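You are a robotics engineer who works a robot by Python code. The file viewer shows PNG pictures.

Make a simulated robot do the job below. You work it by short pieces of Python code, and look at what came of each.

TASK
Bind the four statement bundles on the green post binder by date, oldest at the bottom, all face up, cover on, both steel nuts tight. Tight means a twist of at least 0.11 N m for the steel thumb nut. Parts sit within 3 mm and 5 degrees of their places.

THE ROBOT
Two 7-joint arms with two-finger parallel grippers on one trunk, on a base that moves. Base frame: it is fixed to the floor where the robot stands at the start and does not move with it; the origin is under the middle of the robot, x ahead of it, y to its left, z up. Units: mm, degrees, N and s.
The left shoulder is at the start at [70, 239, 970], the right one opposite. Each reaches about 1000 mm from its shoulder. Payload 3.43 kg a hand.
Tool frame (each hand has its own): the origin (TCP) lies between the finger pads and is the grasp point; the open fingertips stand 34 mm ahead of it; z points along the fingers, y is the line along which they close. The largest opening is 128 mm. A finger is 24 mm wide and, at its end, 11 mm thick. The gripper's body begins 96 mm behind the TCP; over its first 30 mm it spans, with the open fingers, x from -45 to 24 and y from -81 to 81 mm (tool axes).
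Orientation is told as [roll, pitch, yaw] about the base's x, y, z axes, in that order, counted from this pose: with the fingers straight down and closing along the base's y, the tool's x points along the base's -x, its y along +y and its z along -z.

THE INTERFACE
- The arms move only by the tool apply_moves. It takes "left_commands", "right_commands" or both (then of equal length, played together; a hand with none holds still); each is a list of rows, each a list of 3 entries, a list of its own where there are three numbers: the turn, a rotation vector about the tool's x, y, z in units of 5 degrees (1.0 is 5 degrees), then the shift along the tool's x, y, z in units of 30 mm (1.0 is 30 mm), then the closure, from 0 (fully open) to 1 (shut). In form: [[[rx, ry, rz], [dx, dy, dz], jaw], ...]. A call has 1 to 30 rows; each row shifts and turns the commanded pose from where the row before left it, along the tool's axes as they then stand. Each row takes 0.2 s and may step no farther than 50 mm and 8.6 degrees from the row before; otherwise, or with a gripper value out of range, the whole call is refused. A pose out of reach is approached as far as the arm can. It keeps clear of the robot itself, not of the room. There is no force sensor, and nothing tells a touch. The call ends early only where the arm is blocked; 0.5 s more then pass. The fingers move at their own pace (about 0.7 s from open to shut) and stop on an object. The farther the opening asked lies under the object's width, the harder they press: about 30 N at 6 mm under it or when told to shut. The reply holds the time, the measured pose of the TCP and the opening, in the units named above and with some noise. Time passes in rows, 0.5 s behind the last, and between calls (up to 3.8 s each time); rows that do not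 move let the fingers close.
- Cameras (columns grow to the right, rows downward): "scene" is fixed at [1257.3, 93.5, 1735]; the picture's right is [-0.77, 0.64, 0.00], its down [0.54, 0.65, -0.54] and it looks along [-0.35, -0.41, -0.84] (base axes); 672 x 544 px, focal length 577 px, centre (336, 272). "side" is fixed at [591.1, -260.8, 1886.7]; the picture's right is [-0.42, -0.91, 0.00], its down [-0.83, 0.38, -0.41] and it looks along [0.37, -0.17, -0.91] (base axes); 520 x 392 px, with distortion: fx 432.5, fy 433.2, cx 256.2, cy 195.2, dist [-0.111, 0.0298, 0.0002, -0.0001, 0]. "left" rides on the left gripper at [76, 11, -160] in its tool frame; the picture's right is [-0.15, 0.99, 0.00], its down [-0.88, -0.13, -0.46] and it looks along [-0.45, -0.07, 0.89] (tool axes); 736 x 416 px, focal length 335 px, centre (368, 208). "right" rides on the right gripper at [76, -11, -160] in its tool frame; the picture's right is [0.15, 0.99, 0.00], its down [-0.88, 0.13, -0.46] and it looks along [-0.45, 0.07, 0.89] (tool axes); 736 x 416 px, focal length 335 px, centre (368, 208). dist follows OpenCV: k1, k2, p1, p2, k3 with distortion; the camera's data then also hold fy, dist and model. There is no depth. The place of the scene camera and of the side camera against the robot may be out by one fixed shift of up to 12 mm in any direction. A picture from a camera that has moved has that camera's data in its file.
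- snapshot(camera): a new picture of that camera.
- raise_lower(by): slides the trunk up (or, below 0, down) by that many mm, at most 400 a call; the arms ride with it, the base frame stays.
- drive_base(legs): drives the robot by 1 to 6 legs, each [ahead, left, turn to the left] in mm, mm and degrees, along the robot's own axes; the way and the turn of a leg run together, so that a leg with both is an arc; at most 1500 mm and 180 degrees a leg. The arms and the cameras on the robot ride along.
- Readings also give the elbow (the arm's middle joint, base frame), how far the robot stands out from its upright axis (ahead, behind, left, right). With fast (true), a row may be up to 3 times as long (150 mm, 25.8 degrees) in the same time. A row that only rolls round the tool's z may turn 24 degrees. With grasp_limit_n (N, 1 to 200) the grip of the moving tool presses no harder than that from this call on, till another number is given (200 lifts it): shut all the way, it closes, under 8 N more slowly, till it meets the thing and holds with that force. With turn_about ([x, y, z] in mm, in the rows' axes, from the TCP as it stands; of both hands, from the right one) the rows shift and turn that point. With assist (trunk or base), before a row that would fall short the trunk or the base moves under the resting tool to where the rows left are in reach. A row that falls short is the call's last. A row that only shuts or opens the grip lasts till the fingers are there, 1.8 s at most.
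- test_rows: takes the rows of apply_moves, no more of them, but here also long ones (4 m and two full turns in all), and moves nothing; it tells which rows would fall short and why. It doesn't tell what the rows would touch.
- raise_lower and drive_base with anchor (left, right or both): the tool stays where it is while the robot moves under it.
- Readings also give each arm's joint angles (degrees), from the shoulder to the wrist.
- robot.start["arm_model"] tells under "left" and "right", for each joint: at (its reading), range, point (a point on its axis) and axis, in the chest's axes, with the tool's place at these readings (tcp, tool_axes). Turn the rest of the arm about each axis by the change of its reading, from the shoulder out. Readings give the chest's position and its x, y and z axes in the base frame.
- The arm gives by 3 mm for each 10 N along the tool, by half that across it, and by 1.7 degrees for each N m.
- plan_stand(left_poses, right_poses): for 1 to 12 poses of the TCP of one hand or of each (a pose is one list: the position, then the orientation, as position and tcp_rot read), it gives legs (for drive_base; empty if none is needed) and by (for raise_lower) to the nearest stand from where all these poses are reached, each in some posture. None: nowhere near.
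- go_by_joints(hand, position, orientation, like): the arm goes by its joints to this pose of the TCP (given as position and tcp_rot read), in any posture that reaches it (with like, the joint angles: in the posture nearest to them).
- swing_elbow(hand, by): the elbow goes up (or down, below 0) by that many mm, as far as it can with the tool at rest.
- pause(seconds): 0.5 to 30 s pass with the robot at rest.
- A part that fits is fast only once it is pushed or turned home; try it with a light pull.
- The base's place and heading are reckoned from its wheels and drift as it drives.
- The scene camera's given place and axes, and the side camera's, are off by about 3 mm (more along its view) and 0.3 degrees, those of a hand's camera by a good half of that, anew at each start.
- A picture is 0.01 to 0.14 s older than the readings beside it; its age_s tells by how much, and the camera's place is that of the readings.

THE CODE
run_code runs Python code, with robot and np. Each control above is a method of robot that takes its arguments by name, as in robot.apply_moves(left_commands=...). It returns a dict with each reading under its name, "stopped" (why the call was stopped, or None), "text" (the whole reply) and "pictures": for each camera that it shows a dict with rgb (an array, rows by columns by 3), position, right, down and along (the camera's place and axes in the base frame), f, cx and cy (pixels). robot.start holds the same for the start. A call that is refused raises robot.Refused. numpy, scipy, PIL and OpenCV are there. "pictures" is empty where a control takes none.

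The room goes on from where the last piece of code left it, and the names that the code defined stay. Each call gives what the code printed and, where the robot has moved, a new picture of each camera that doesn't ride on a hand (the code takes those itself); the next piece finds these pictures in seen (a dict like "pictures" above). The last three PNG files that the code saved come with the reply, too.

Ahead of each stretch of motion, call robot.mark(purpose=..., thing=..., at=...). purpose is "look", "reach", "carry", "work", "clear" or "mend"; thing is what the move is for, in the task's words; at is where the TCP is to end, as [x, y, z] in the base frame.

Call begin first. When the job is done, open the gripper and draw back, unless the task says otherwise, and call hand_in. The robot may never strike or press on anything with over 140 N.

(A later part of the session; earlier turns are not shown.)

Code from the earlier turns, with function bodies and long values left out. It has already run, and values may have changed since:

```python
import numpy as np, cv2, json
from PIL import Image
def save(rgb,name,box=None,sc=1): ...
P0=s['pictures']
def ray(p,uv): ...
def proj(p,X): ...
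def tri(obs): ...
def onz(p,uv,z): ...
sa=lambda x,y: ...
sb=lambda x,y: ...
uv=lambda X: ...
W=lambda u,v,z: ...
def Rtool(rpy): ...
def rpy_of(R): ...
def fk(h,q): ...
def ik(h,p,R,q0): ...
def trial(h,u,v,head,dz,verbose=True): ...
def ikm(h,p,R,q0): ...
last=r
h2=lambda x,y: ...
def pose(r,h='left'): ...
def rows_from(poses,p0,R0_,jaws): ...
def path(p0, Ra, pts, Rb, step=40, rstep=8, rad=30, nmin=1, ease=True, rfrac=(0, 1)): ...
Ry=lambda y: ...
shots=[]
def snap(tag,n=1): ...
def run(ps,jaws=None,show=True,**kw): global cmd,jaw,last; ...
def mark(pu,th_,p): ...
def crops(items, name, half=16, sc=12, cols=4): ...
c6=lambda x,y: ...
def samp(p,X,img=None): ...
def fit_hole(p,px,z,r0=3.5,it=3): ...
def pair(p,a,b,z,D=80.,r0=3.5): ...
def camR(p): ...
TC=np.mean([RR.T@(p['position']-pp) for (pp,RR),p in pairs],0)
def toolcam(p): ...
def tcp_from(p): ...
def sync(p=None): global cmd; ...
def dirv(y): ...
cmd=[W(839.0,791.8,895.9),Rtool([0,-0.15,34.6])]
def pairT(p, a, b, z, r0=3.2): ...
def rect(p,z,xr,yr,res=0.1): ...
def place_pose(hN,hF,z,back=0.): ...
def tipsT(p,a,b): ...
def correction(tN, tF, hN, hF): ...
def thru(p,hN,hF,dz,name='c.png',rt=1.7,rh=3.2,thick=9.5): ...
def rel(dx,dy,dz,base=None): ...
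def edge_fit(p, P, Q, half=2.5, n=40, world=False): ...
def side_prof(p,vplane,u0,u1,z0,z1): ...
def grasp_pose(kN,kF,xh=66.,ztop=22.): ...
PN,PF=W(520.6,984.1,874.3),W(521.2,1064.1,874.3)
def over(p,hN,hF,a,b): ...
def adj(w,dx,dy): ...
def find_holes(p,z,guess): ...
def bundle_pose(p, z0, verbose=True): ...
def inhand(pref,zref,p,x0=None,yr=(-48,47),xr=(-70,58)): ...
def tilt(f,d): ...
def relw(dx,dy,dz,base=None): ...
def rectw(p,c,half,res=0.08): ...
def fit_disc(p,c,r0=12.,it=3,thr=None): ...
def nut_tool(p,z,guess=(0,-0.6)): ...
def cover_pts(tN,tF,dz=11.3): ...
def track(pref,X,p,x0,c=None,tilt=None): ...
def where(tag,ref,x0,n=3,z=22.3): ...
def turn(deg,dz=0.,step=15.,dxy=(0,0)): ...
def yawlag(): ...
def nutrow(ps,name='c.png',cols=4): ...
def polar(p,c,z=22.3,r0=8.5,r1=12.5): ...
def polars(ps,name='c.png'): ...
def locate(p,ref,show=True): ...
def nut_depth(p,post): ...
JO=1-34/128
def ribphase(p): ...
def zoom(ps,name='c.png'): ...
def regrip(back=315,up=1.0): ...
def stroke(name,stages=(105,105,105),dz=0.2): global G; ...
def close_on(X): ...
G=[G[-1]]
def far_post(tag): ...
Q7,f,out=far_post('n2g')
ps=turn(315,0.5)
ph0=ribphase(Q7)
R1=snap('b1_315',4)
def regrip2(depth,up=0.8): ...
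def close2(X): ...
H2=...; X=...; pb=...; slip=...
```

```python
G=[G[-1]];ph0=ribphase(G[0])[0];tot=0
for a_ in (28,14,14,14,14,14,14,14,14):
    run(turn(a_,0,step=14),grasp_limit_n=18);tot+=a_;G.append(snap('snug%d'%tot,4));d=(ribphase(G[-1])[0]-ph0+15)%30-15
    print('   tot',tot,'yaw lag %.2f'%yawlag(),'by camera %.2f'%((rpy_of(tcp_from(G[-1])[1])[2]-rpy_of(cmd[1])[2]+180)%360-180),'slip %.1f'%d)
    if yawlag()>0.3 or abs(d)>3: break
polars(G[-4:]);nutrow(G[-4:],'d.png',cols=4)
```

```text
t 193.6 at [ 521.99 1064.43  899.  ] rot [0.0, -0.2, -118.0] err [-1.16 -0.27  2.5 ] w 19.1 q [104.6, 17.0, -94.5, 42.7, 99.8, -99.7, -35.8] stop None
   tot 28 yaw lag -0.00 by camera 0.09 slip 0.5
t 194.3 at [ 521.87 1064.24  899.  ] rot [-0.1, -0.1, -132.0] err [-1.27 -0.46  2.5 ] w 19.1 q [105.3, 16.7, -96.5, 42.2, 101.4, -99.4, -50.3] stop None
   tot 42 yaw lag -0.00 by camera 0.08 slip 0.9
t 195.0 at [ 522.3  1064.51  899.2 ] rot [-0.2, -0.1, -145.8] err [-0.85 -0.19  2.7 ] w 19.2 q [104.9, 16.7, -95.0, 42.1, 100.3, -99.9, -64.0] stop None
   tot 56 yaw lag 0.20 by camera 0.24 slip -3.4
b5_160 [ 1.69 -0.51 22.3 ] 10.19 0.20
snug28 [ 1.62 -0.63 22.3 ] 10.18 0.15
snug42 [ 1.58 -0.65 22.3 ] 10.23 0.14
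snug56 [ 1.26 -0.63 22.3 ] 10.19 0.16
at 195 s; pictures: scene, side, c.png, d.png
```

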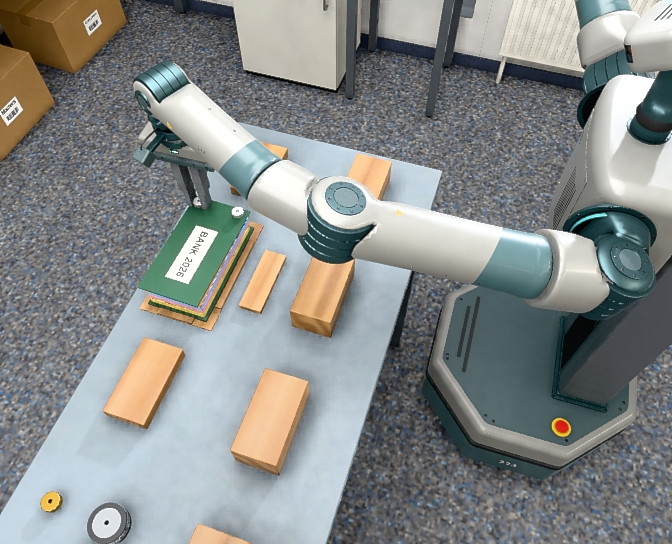

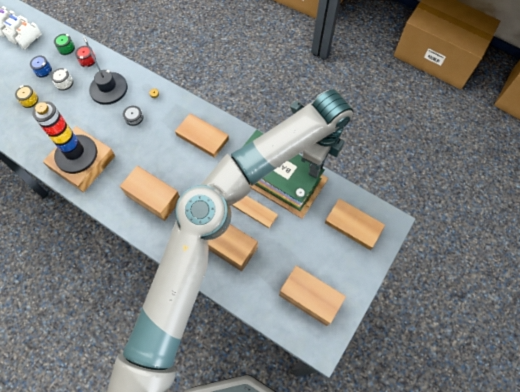

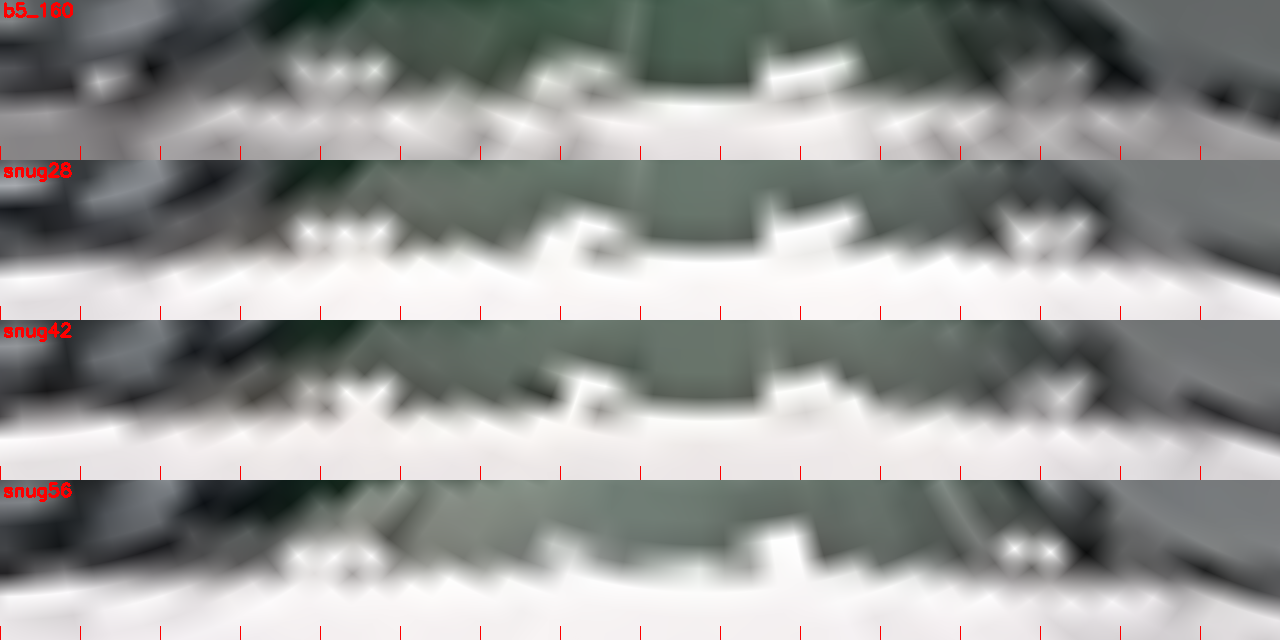

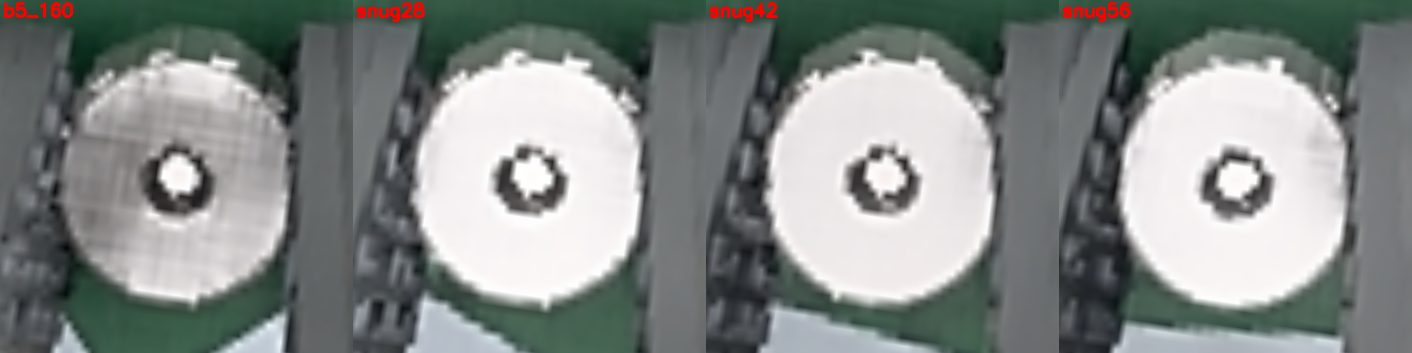

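```python
run(turn(8,0,step=8));tot+=8;G.append(snap('snug%d'%tot,4));d=(ribphase(G[-1])[0]-ph0+15)%30-15
print('   tot',tot,'yaw lag %.2f'%yawlag(),'by camera %.2f'%((rpy_of(tcp_from(G[-1])[1])[2]-rpy_of(cmd[1])[2]+180)%360-180),'slip %.1f'%d)
polars(G[-3:]);save(G[-1]['rgb'],'l1.png',None,2)
```

```text
t 195.7 at [ 524.4  1064.18  899.1 ] rot [-0.3, -0.1, -154.0] err [ 1.25 -0.52  2.6 ] w 19.4 q [104.6, 16.7, -94.3, 41.8, 99.6, -100.3, -72.4] stop None
   tot 64 yaw lag -0.00 by camera 0.08 slip -7.3
snug42 [ 1.58 -0.65 22.3 ] 10.23 0.14
snug56 [ 1.26 -0.63 22.3 ] 10.19 0.16
snug64 [ 0.23 -0.72 22.3 ] 10.20 0.15
at 196 s; pictures: scene, side, c.png, l1.png
```

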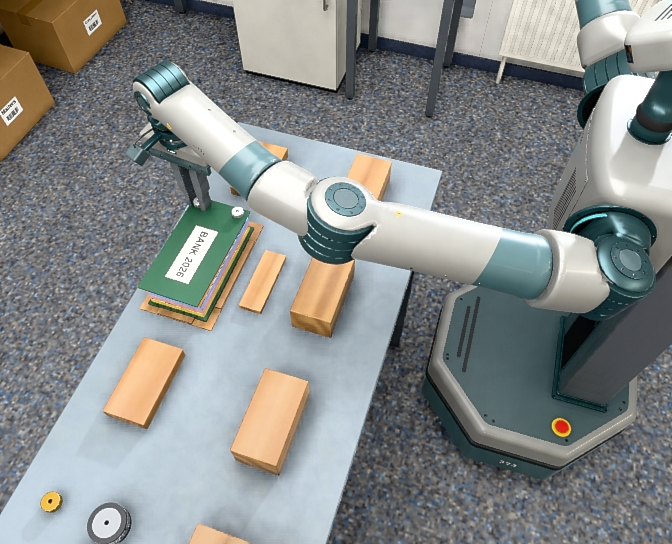

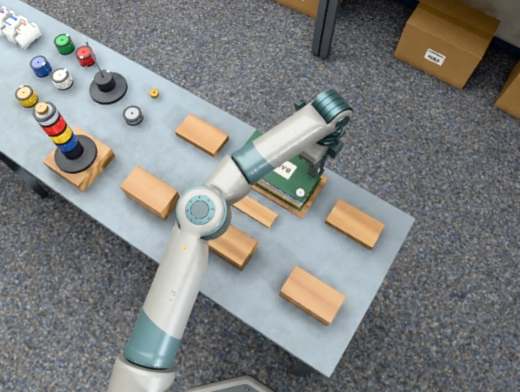

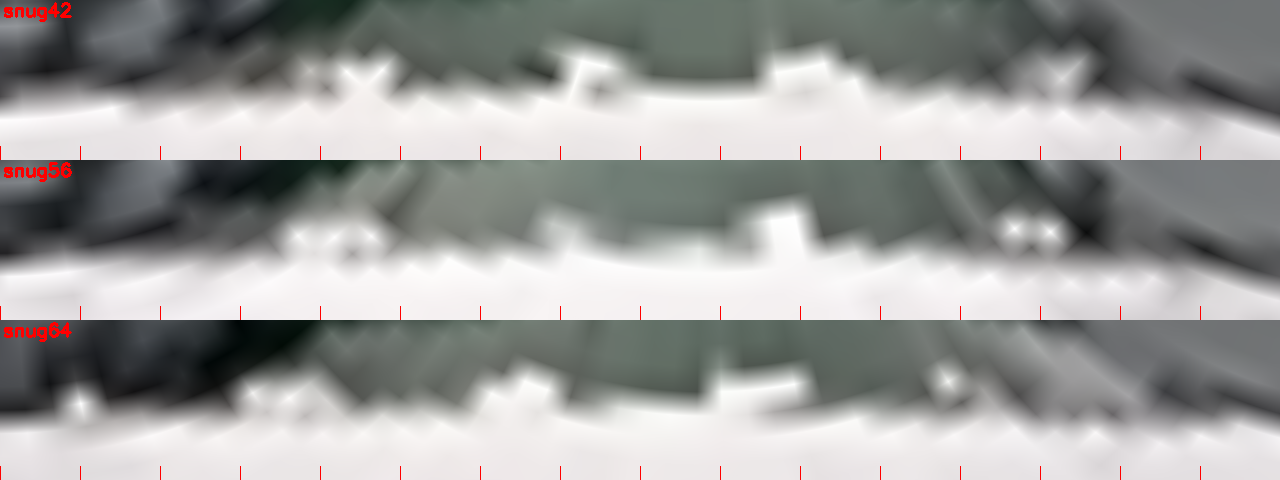

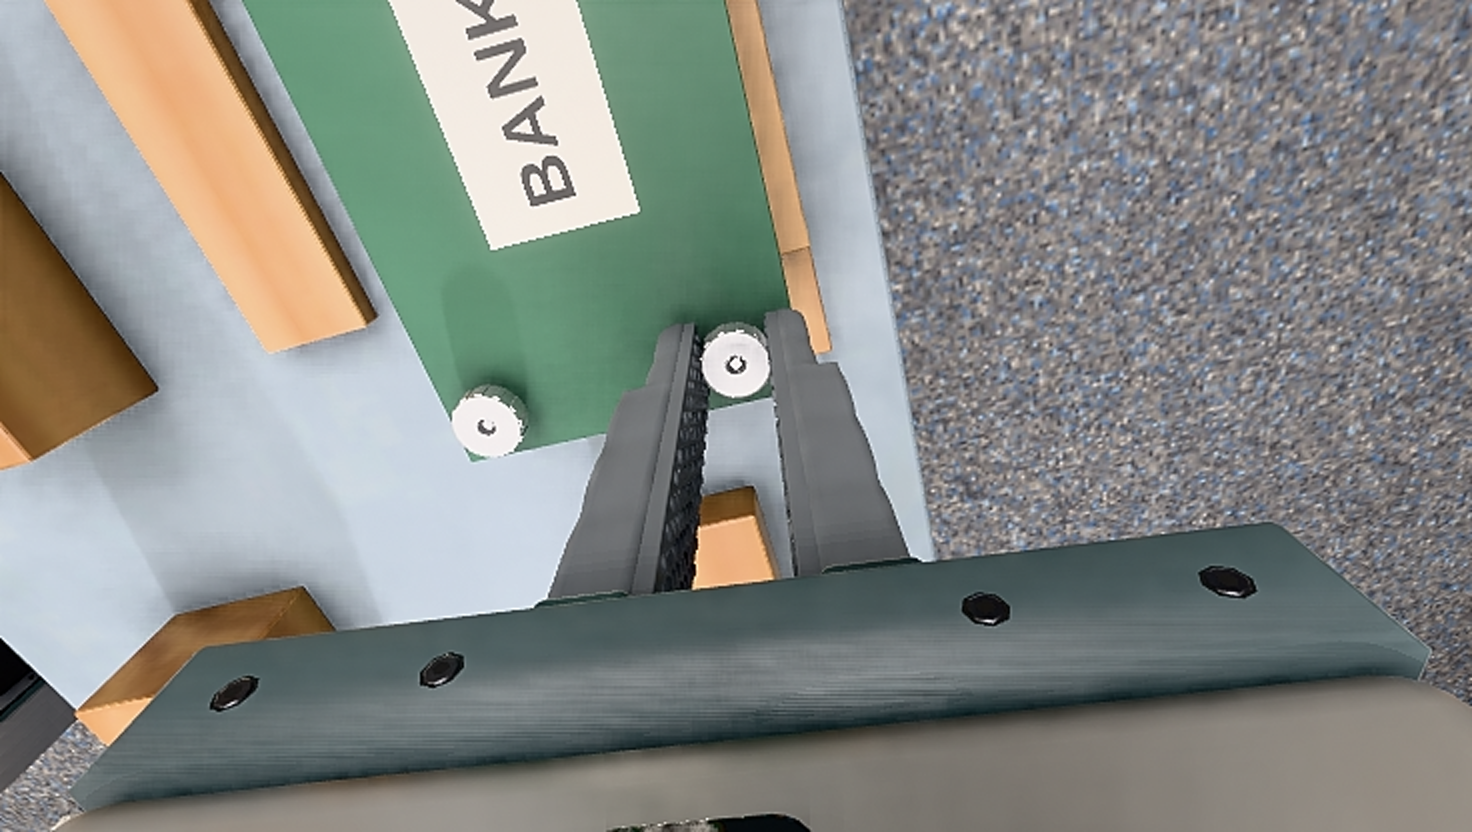

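```python
run(turn(7,0,step=3.5),grasp_limit_n=25);tot+=7;G.append(snap('snug%d'%tot,4));d=(ribphase(G[-1])[0]-ph0+15)%30-15
print('   tot',tot,'yaw lag %.2f'%yawlag(),'by camera %.2f'%((rpy_of(tcp_from(G[-1])[1])[2]-rpy_of(cmd[1])[2]+180)%360-180),'slip %.1f'%d)
polars(G[-4:]);save(G[-1]['rgb'],'l1.png',None,2)
# true turn of the hand against the binder, from the near nut's direction
for p in G[1:]:
    t=toolcam(p);pp,RR=tcp_from(p);g_=RR.T@(PN-pp);g_[2]=24
    c1,r1,e1,n1=fit_disc(t,g_,10.3);c0,_,_,_=fit_disc(t,[0.3,-0.7,24],10.3)
    an=np.degrees(np.arctan2(*(c1-c0)[1::-1]));print(p['tag'],'%.2f'%an,'cmd yaw %.2f'%rpy_of(p['cmd'][1])[2],'diff %.2f'%(an-rpy_of(p['cmd'][1])[2]),'dist %.2f'%np.linalg.norm(c1-c0),'e %.2f'%e1)
```

```text
t 197.3 at [ 523.6  1065.81  900.2 ] rot [-0.1, 0.0, -160.7] err [0.46 1.11 3.7 ] w 20.0 q [104.5, 16.9, -93.7, 42.4, 98.9, -100.4, -78.7] stop None
   tot 71 yaw lag 0.30 by camera 0.30 slip -14.2
snug42 [ 1.58 -0.65 22.3 ] 10.23 0.14
snug56 [ 1.26 -0.63 22.3 ] 10.19 0.16
snug64 [ 0.23 -0.72 22.3 ] 10.20 0.15
snug71 [-0.65 -0.68 22.3 ] 10.19 0.14
snug28 -60.59 cmd yaw -118.00 diff 57.41 dist 80.39 e 0.10
snug42 -74.60 cmd yaw -132.00 diff 57.40 dist 80.31 e 0.11
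snug56 -88.26 cmd yaw -146.00 diff 57.74 dist 80.27 e 0.14
snug64 -96.51 cmd yaw -154.00 diff 57.49 dist 80.22 e 0.14
snug71 -103.37 cmd yaw -161.00 diff 57.63 dist 80.31 e 0.14
at 197 s; pictures: scene, side, c.png, l1.png
```

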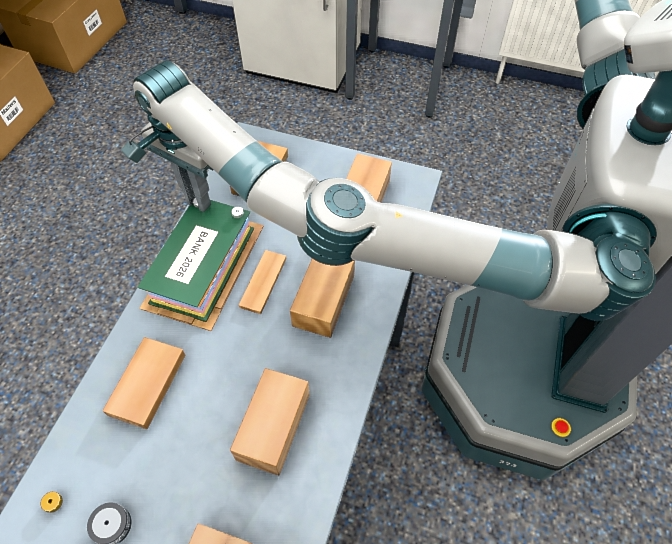

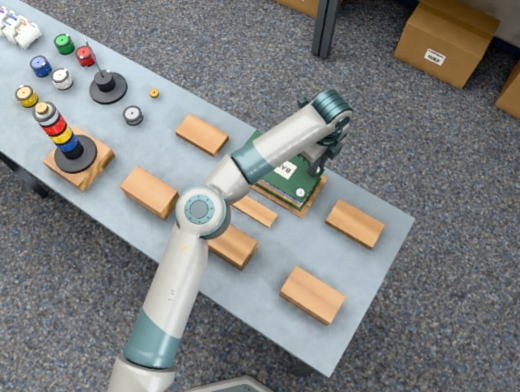

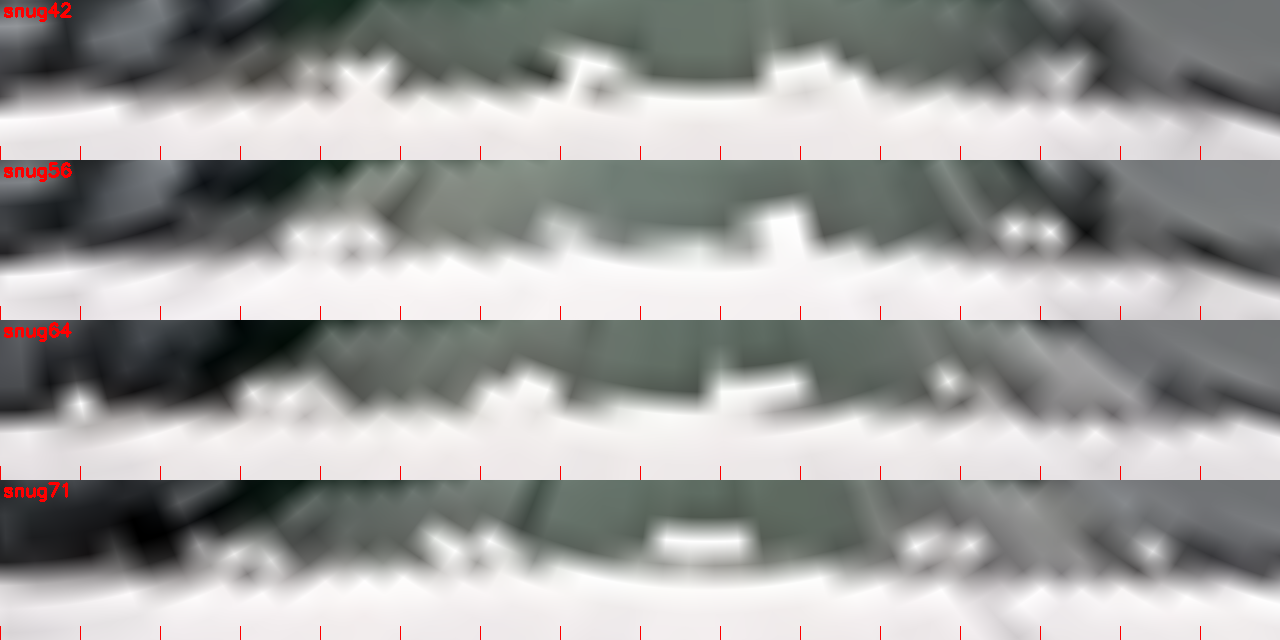

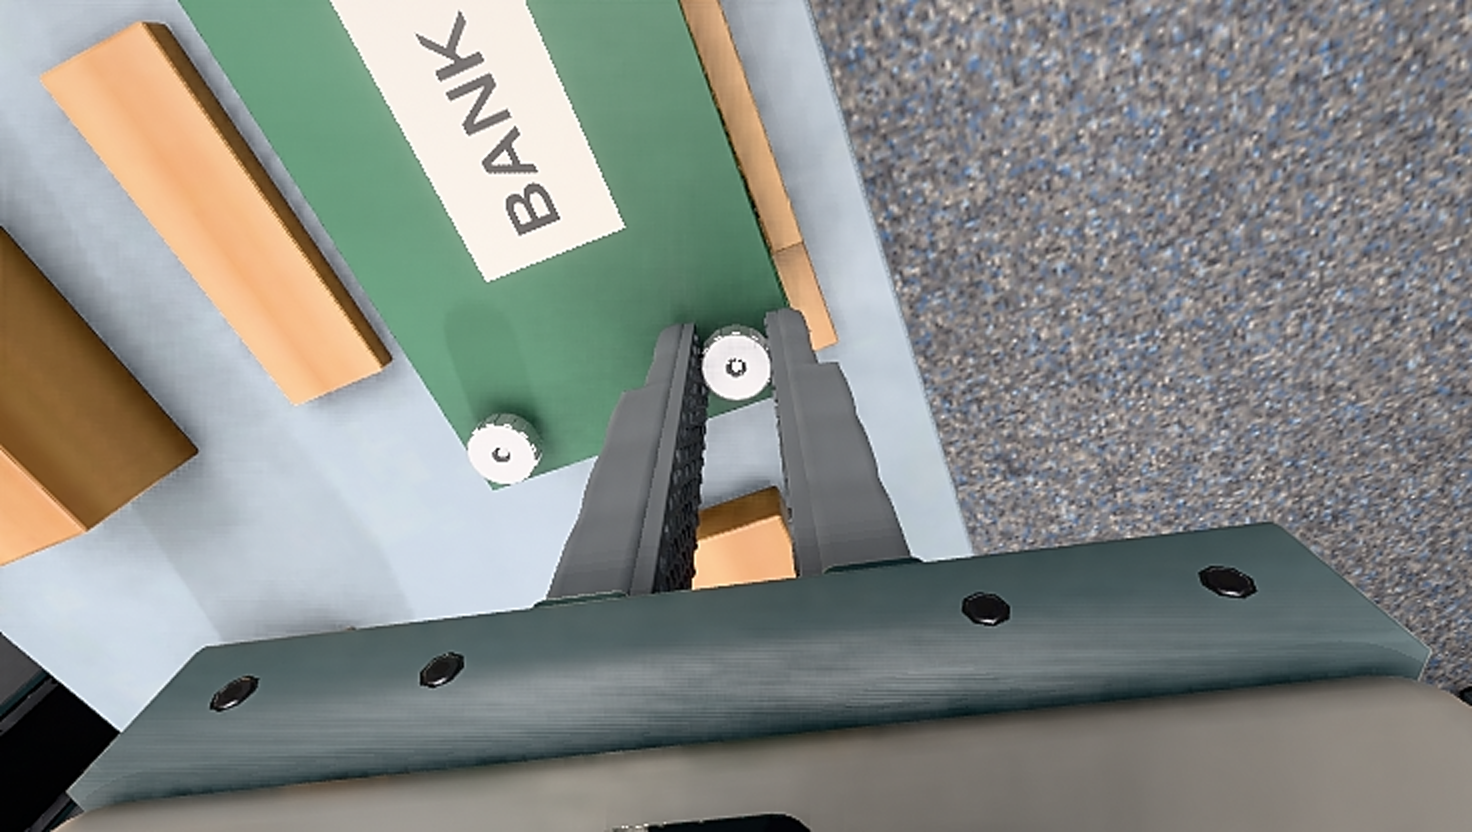

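```python
run(turn(37,0,step=12.5),grasp_limit_n=22);tot+=37;G.append(snap('snug%d'%tot,4));d=(ribphase(G[-1])[0]-ph0+15)%30-15
print('   tot',tot,'yaw lag %.2f'%yawlag(),'by camera %.2f'%((rpy_of(tcp_from(G[-1])[1])[2]-rpy_of(cmd[1])[2]+180)%360-180),'rib shift mod 30: %.1f'%d)
polars(G[-3:]);save(G[-1]['rgb'],'l1.png',None,2)
```

```text
t 198.8 at [ 522.01 1064.21  900.2 ] rot [0.0, 0.1, 162.1] err [-1.14 -0.49  3.7 ] w 19.4 q [104.0, 16.9, -92.3, 42.5, 97.6, -100.9, -115.7] stop None
   tot 108 yaw lag 0.10 by camera 0.17 rib shift mod 30: 10.0
snug64 [ 0.23 -0.72 22.3 ] 10.20 0.15
snug71 [-0.65 -0.68 22.3 ] 10.19 0.14
snug108 [ 1.22 -0.64 22.3 ] 10.08 0.14
at 199 s; pictures: scene, side, c.png, l1.png
```

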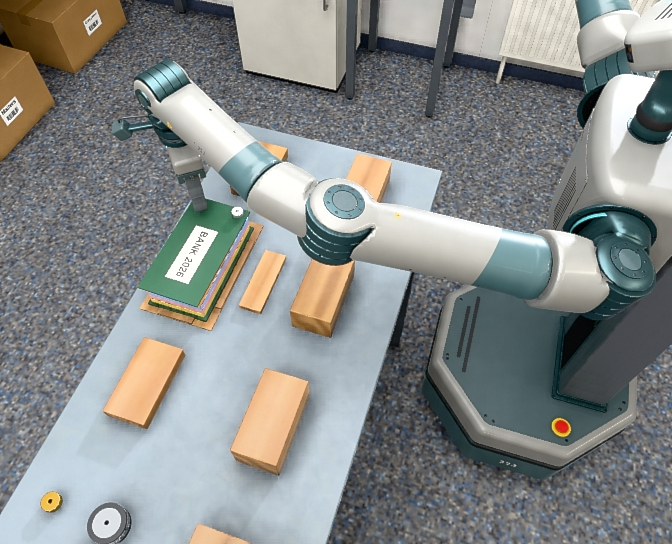

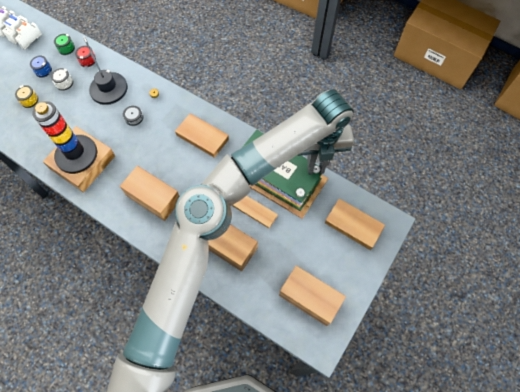

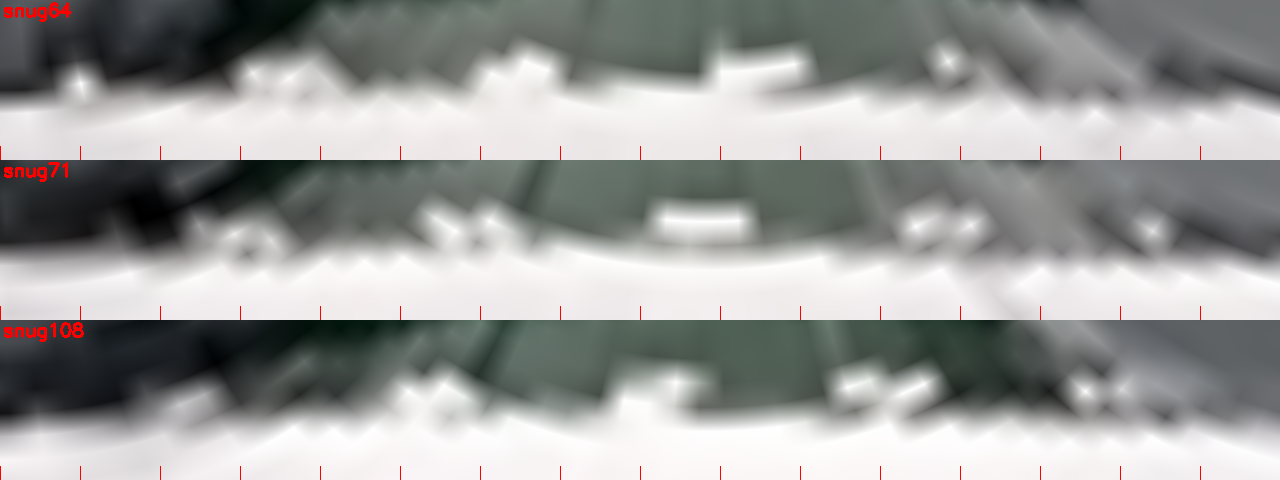

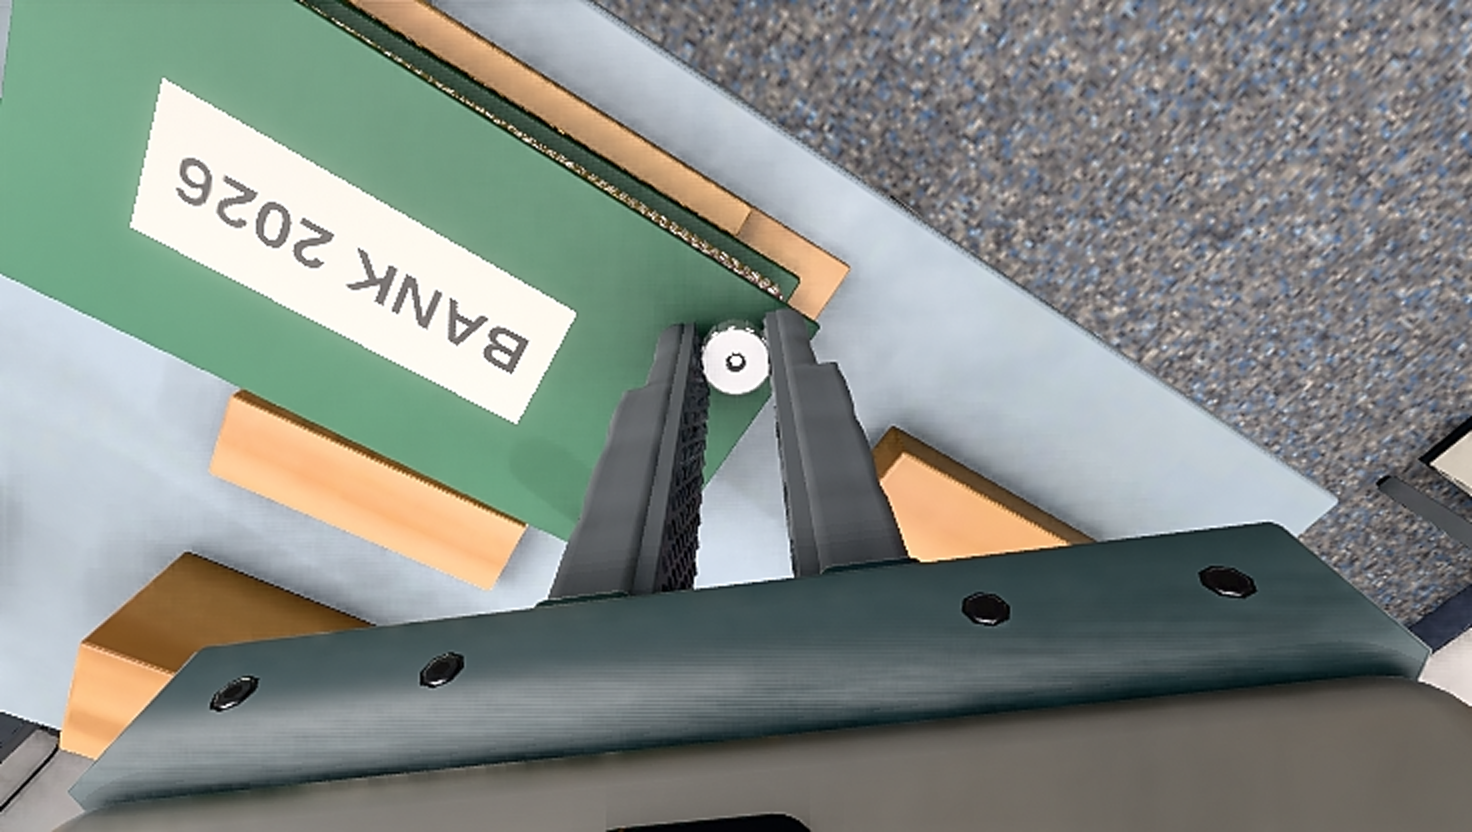

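```python
end=W(470,880,1000)
mark('clear','second steel thumb nut',end)
run([tuple(cmd)],[0.62],grasp_limit_n=200)
F1=snap('rel2',4)
up=cmd[0].copy();up[2]=965
ps=path(*cmd,[up,end],cmd[1],step=32,rad=35)
jw=[0.62]+[max(0.,0.62-0.25*i) for i in range(len(ps)-1)]
print(robot.test_rows(left_commands=rows_from(ps,*cmd,jw))['text'])
run(ps,jw)
F2=snap('end',4);save(F2['rgb'],'l1.png',None,2)
sc2=np.mean([robot.snapshot(camera='scene')['pictures']['scene']['rgb'] for _ in range(4)],0).astype(np.uint8)
sd2=np.mean([robot.snapshot(camera='side')['pictures']['side']['rgb'] for _ in range(4)],0).astype(np.uint8)
save(sc2,'a.png',(120,170,300,350),6);save(sd2,'b.png',(210,115,350,235),8)
```

```text
t 199.4 at [ 524.86 1064.95  899.2 ] rot [-0.1, 0.1, 162.2] err [1.71 0.24 2.7 ] w 48.5 q [103.9, 16.9, -92.3, 42.5, 97.5, -100.9, -115.7] stop None
every row is in reach
t 201.9 at [ 470.17  879.54 1002.1 ] rot [-0.1, 0.2, 162.2] err [ 0.17 -0.46  2.1 ] w 128.2 q [118.1, 30.8, -91.5, 87.5, 113.6, -103.7, -82.5] stop None
at 202 s; pictures: scene, side, l1.png, a.png, b.png
```

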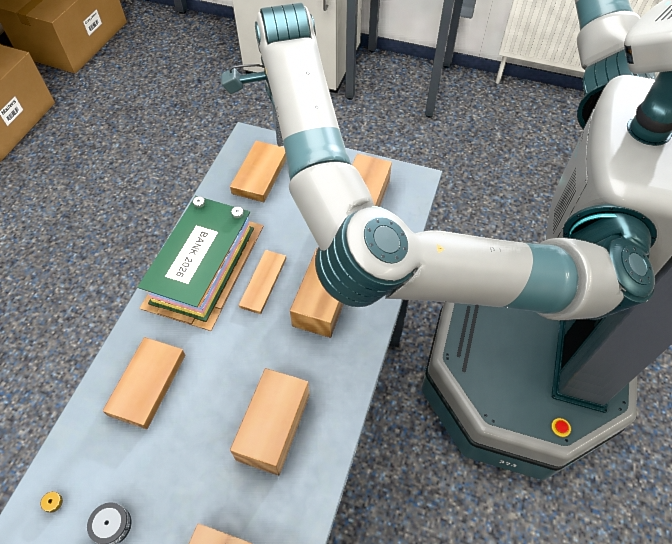

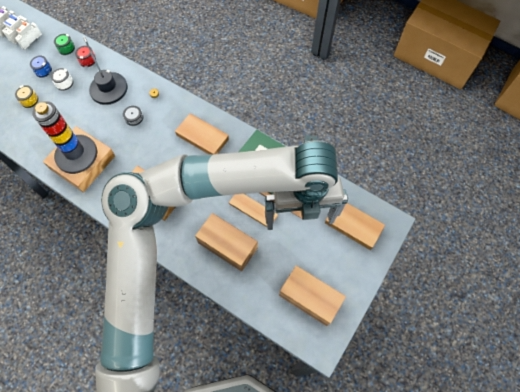

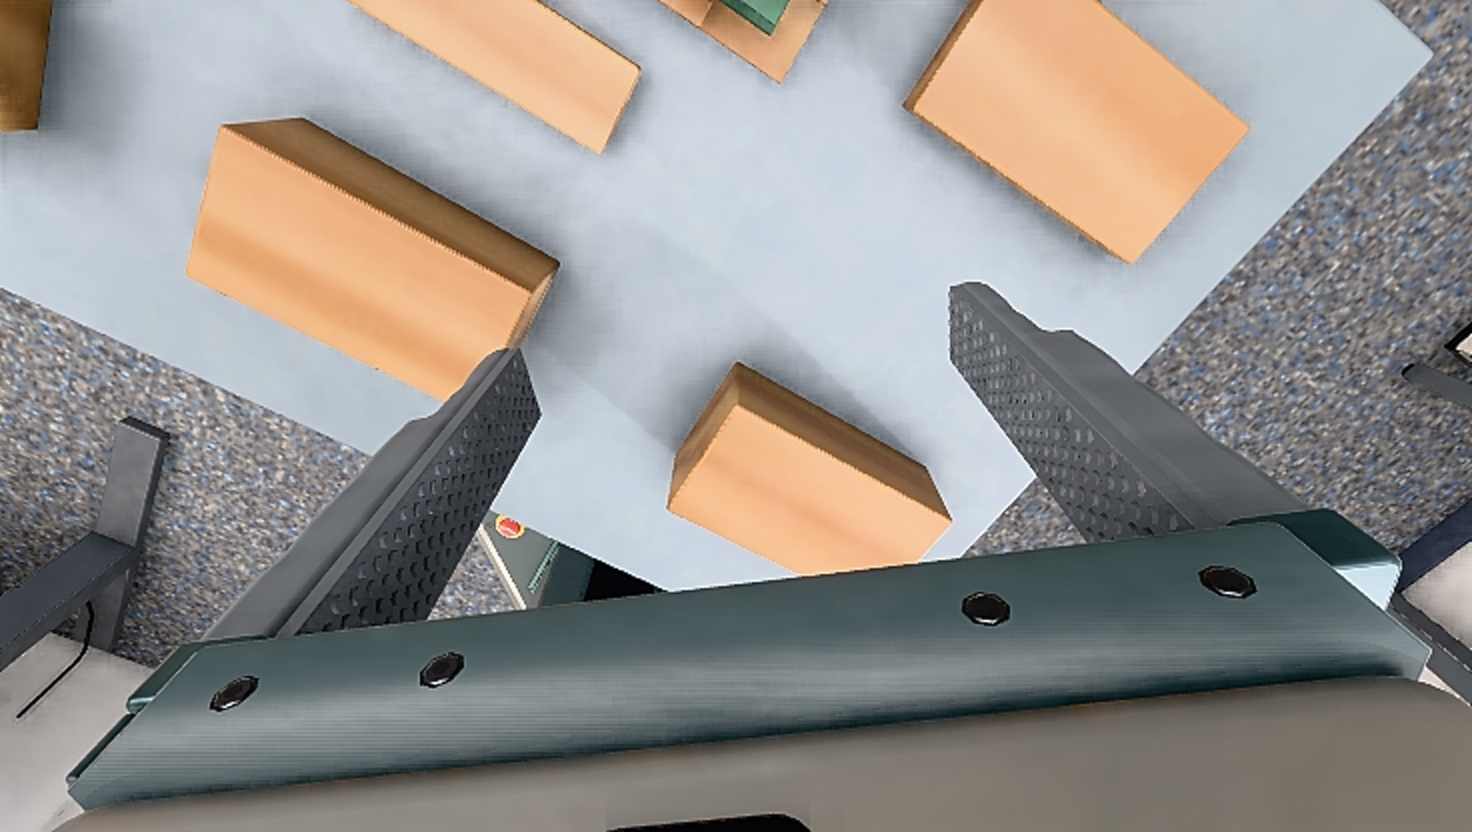

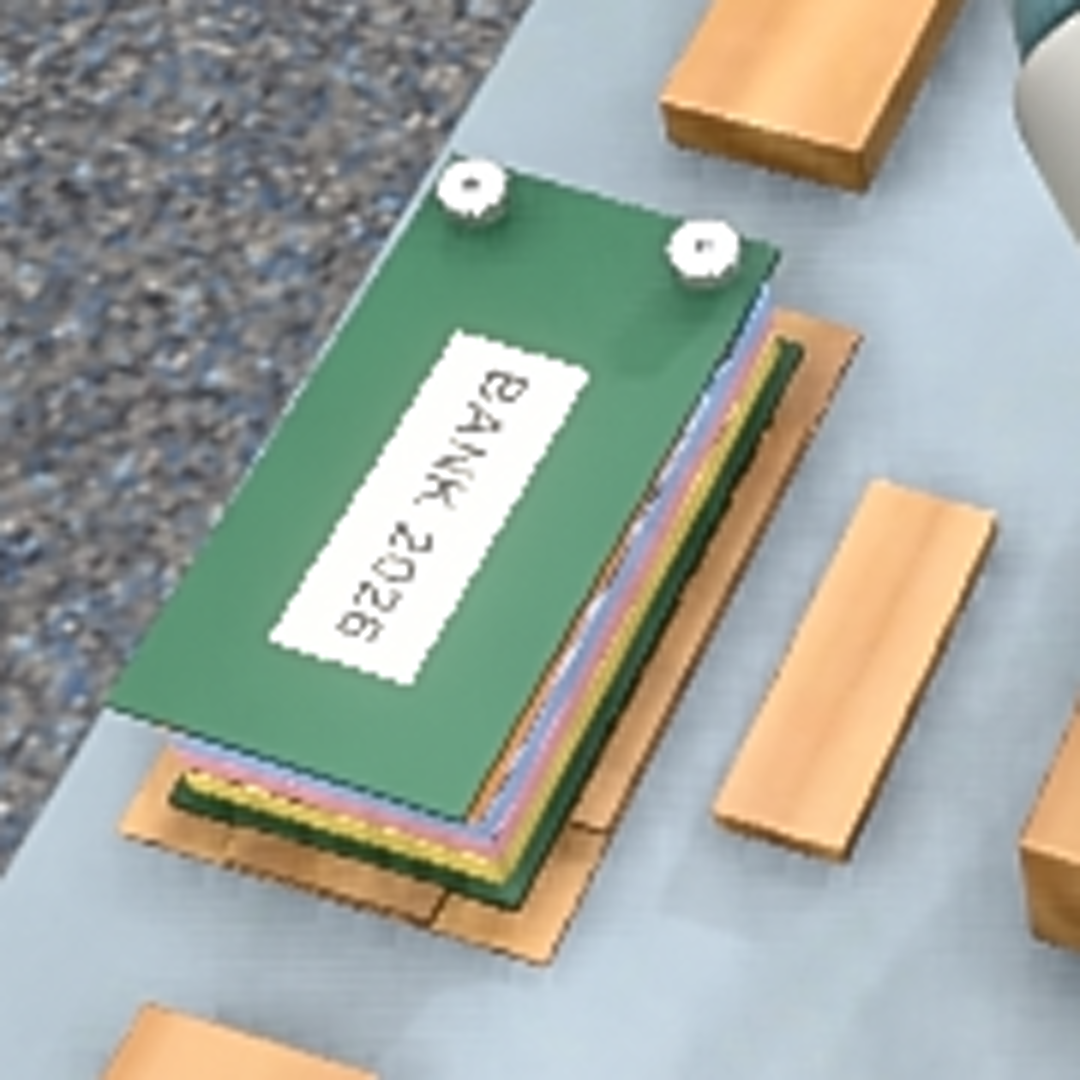

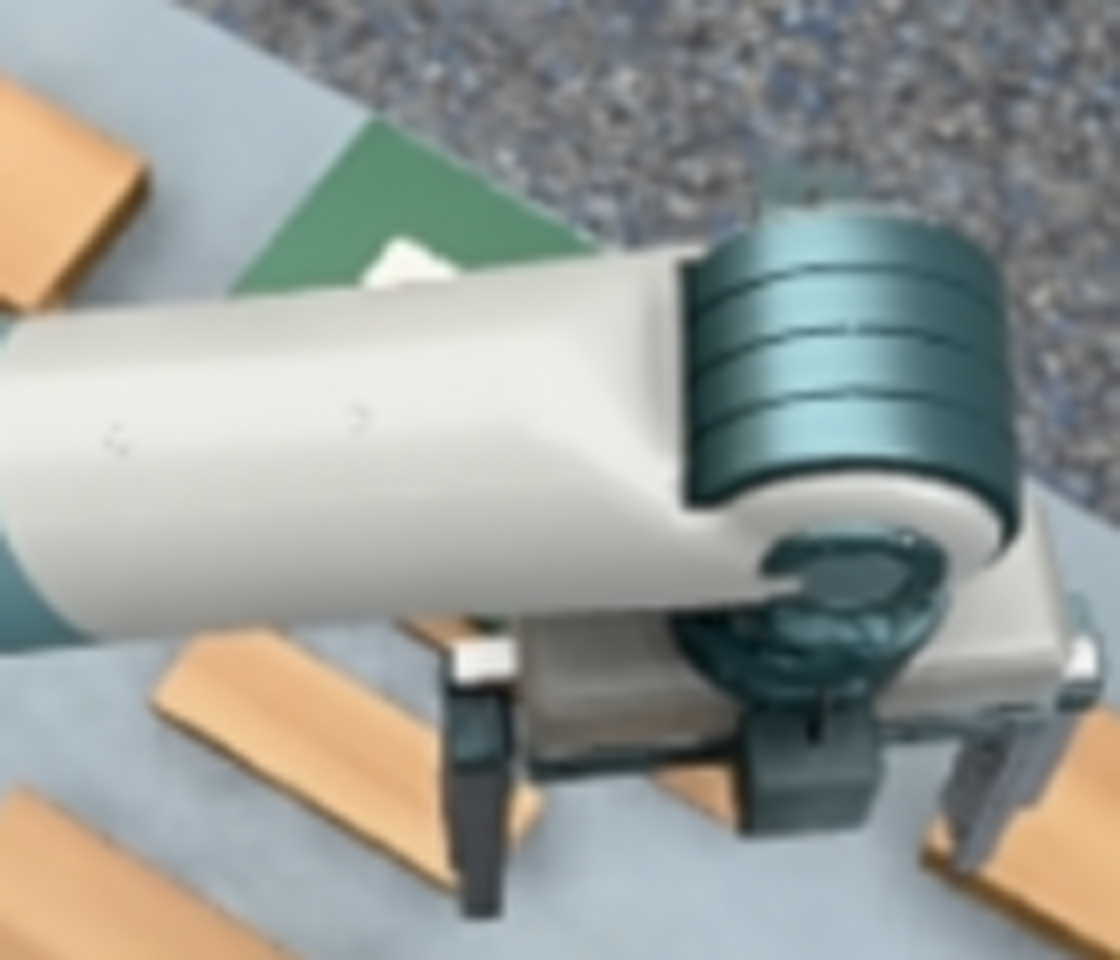

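```python
def binder_frame(p,gN,gF):
    t=toolcam(p);z=gN[2]
    for _ in range(2):
        cN=fit_disc(t,[gN[0],gN[1],z],10.3)[0];cF=fit_disc(t,[gF[0],gF[1],z],10.3)[0]
        qN,qF=proj(t,cN)[0],proj(t,cF)[0];z=TC[2]+(z-TC[2])*80/np.linalg.norm(cN-cF);gN,gF=onz(t,qN,z),onz(t,qF,z)
    ey=(gN-gF)/80;ex=np.array([ey[1],-ey[0],0]);return (gN+gF)/2,ex,ey
def view(p,m,ex,ey,dz,res=0.2):
    xs=np.arange(30,-215,-res);ys=np.arange(-75,75,res)
    X=m+[0,0,dz]+xs[None,:,None]*ex+ys[:,None,None]*ey
    im=samp(toolcam(p),X).astype(np.uint8).copy()
    f=lambda x,y:(int((30-x)/res),int((y+75)/res))
    cv2.rectangle(im,f(18,-58.5),f(-204,58.5),(255,0,0),1);cv2.line(im,f(30,0),f(-215,0),(255,0,0),1)
    return im
ims=[]
for p in [s_ for s_ in shots if s_['tag'] in('snug42','snug71')]:
    pp,RR=tcp_from(p);m,ex,ey=binder_frame(p,RR.T@(PN+[0,0,1]-pp),RR.T@(PF+[0,0,1]-pp));print(p['tag'],m,ex)
    for nm,(P,Q) in {'far edge':((-25,-58.5),(-85,-58.5)),'near edge':((-25,58.5),(-70,58.5)),'label far':((-55,-20),(-85,-20)),'label near':((-55,20),(-85,20)),'label end':((-48,-14),(-48,14))}.items():
        E=edge_fit(p,m+[0,0,12.3]+P[0]*ex+P[1]*ey,m+[0,0,12.3]+Q[0]*ex+Q[1]*ey,half=5,n=40)-m;E=np.c_[E@ex,E@ey]
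        print('  ',nm,np.median(E,0),'slope deg %.2f'%np.degrees(np.polyfit(E[:,0],E[:,1],1)[0]) if nm!='label end' else '')
    ims.append(view(p,m,ex,ey,12.3))
Image.fromarray(np.vstack(ims)).save('c.png')
# scene camera: cover corners against the back board's corners of the start picture
s6=lambda x,y:(120+(x+.5)/6-.5,170+(y+.5)/6-.5)
scp=dict(P0['scene'],rgb=sc2)
for q in ((104,709),(467,820),(779,247)): print('cover',uv(onz(scp,s6(*q),860.5)))
for q in ((170,797),(517,905),(803,343)): print('board',uv(onz(scp,s6(*q),806)))
for q in ((471,186),(704,247)): print('nut',uv(onz(scp,s6(*q),872.8)))
```

```text
snug42 [ 11.8  -39.28  23.3 ] [-0.96 -0.27  0.  ]
   far edge [-55.   -60.78] slope deg 1.43
   near edge [-47.5   56.08] slope deg 1.37
   label far [-70.   -24.65] slope deg 0.07
   label near [-70.    19.88] slope deg 1.41
   label end [-47.88  -0.  ] 
snug71 [-10.31 -39.66  23.28] [-0.97  0.23  0.  ]
   far edge [-55.   -61.33] slope deg 1.10
   near edge [-47.5  60.4] slope deg -5.75
   label far [-70.  -24.6] slope deg 0.02
   label near [-70.    20.08] slope deg 1.43
   label end [-47.98  -0.  ] 
cover [ 719.04 1088.94  860.5 ]
cover [720.47 971.04 860.5 ]
cover [497.4  965.94 860.5 ]
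board [ 716.61 1085.22  806.  ]
board [718.22 967.61 806.  ]
board [494.62 965.83 806.  ]
nut [ 513.15 1064.38  872.8 ]
nut [513.32 983.34 872.8 ]
at 202 s; pictures: c.png
```

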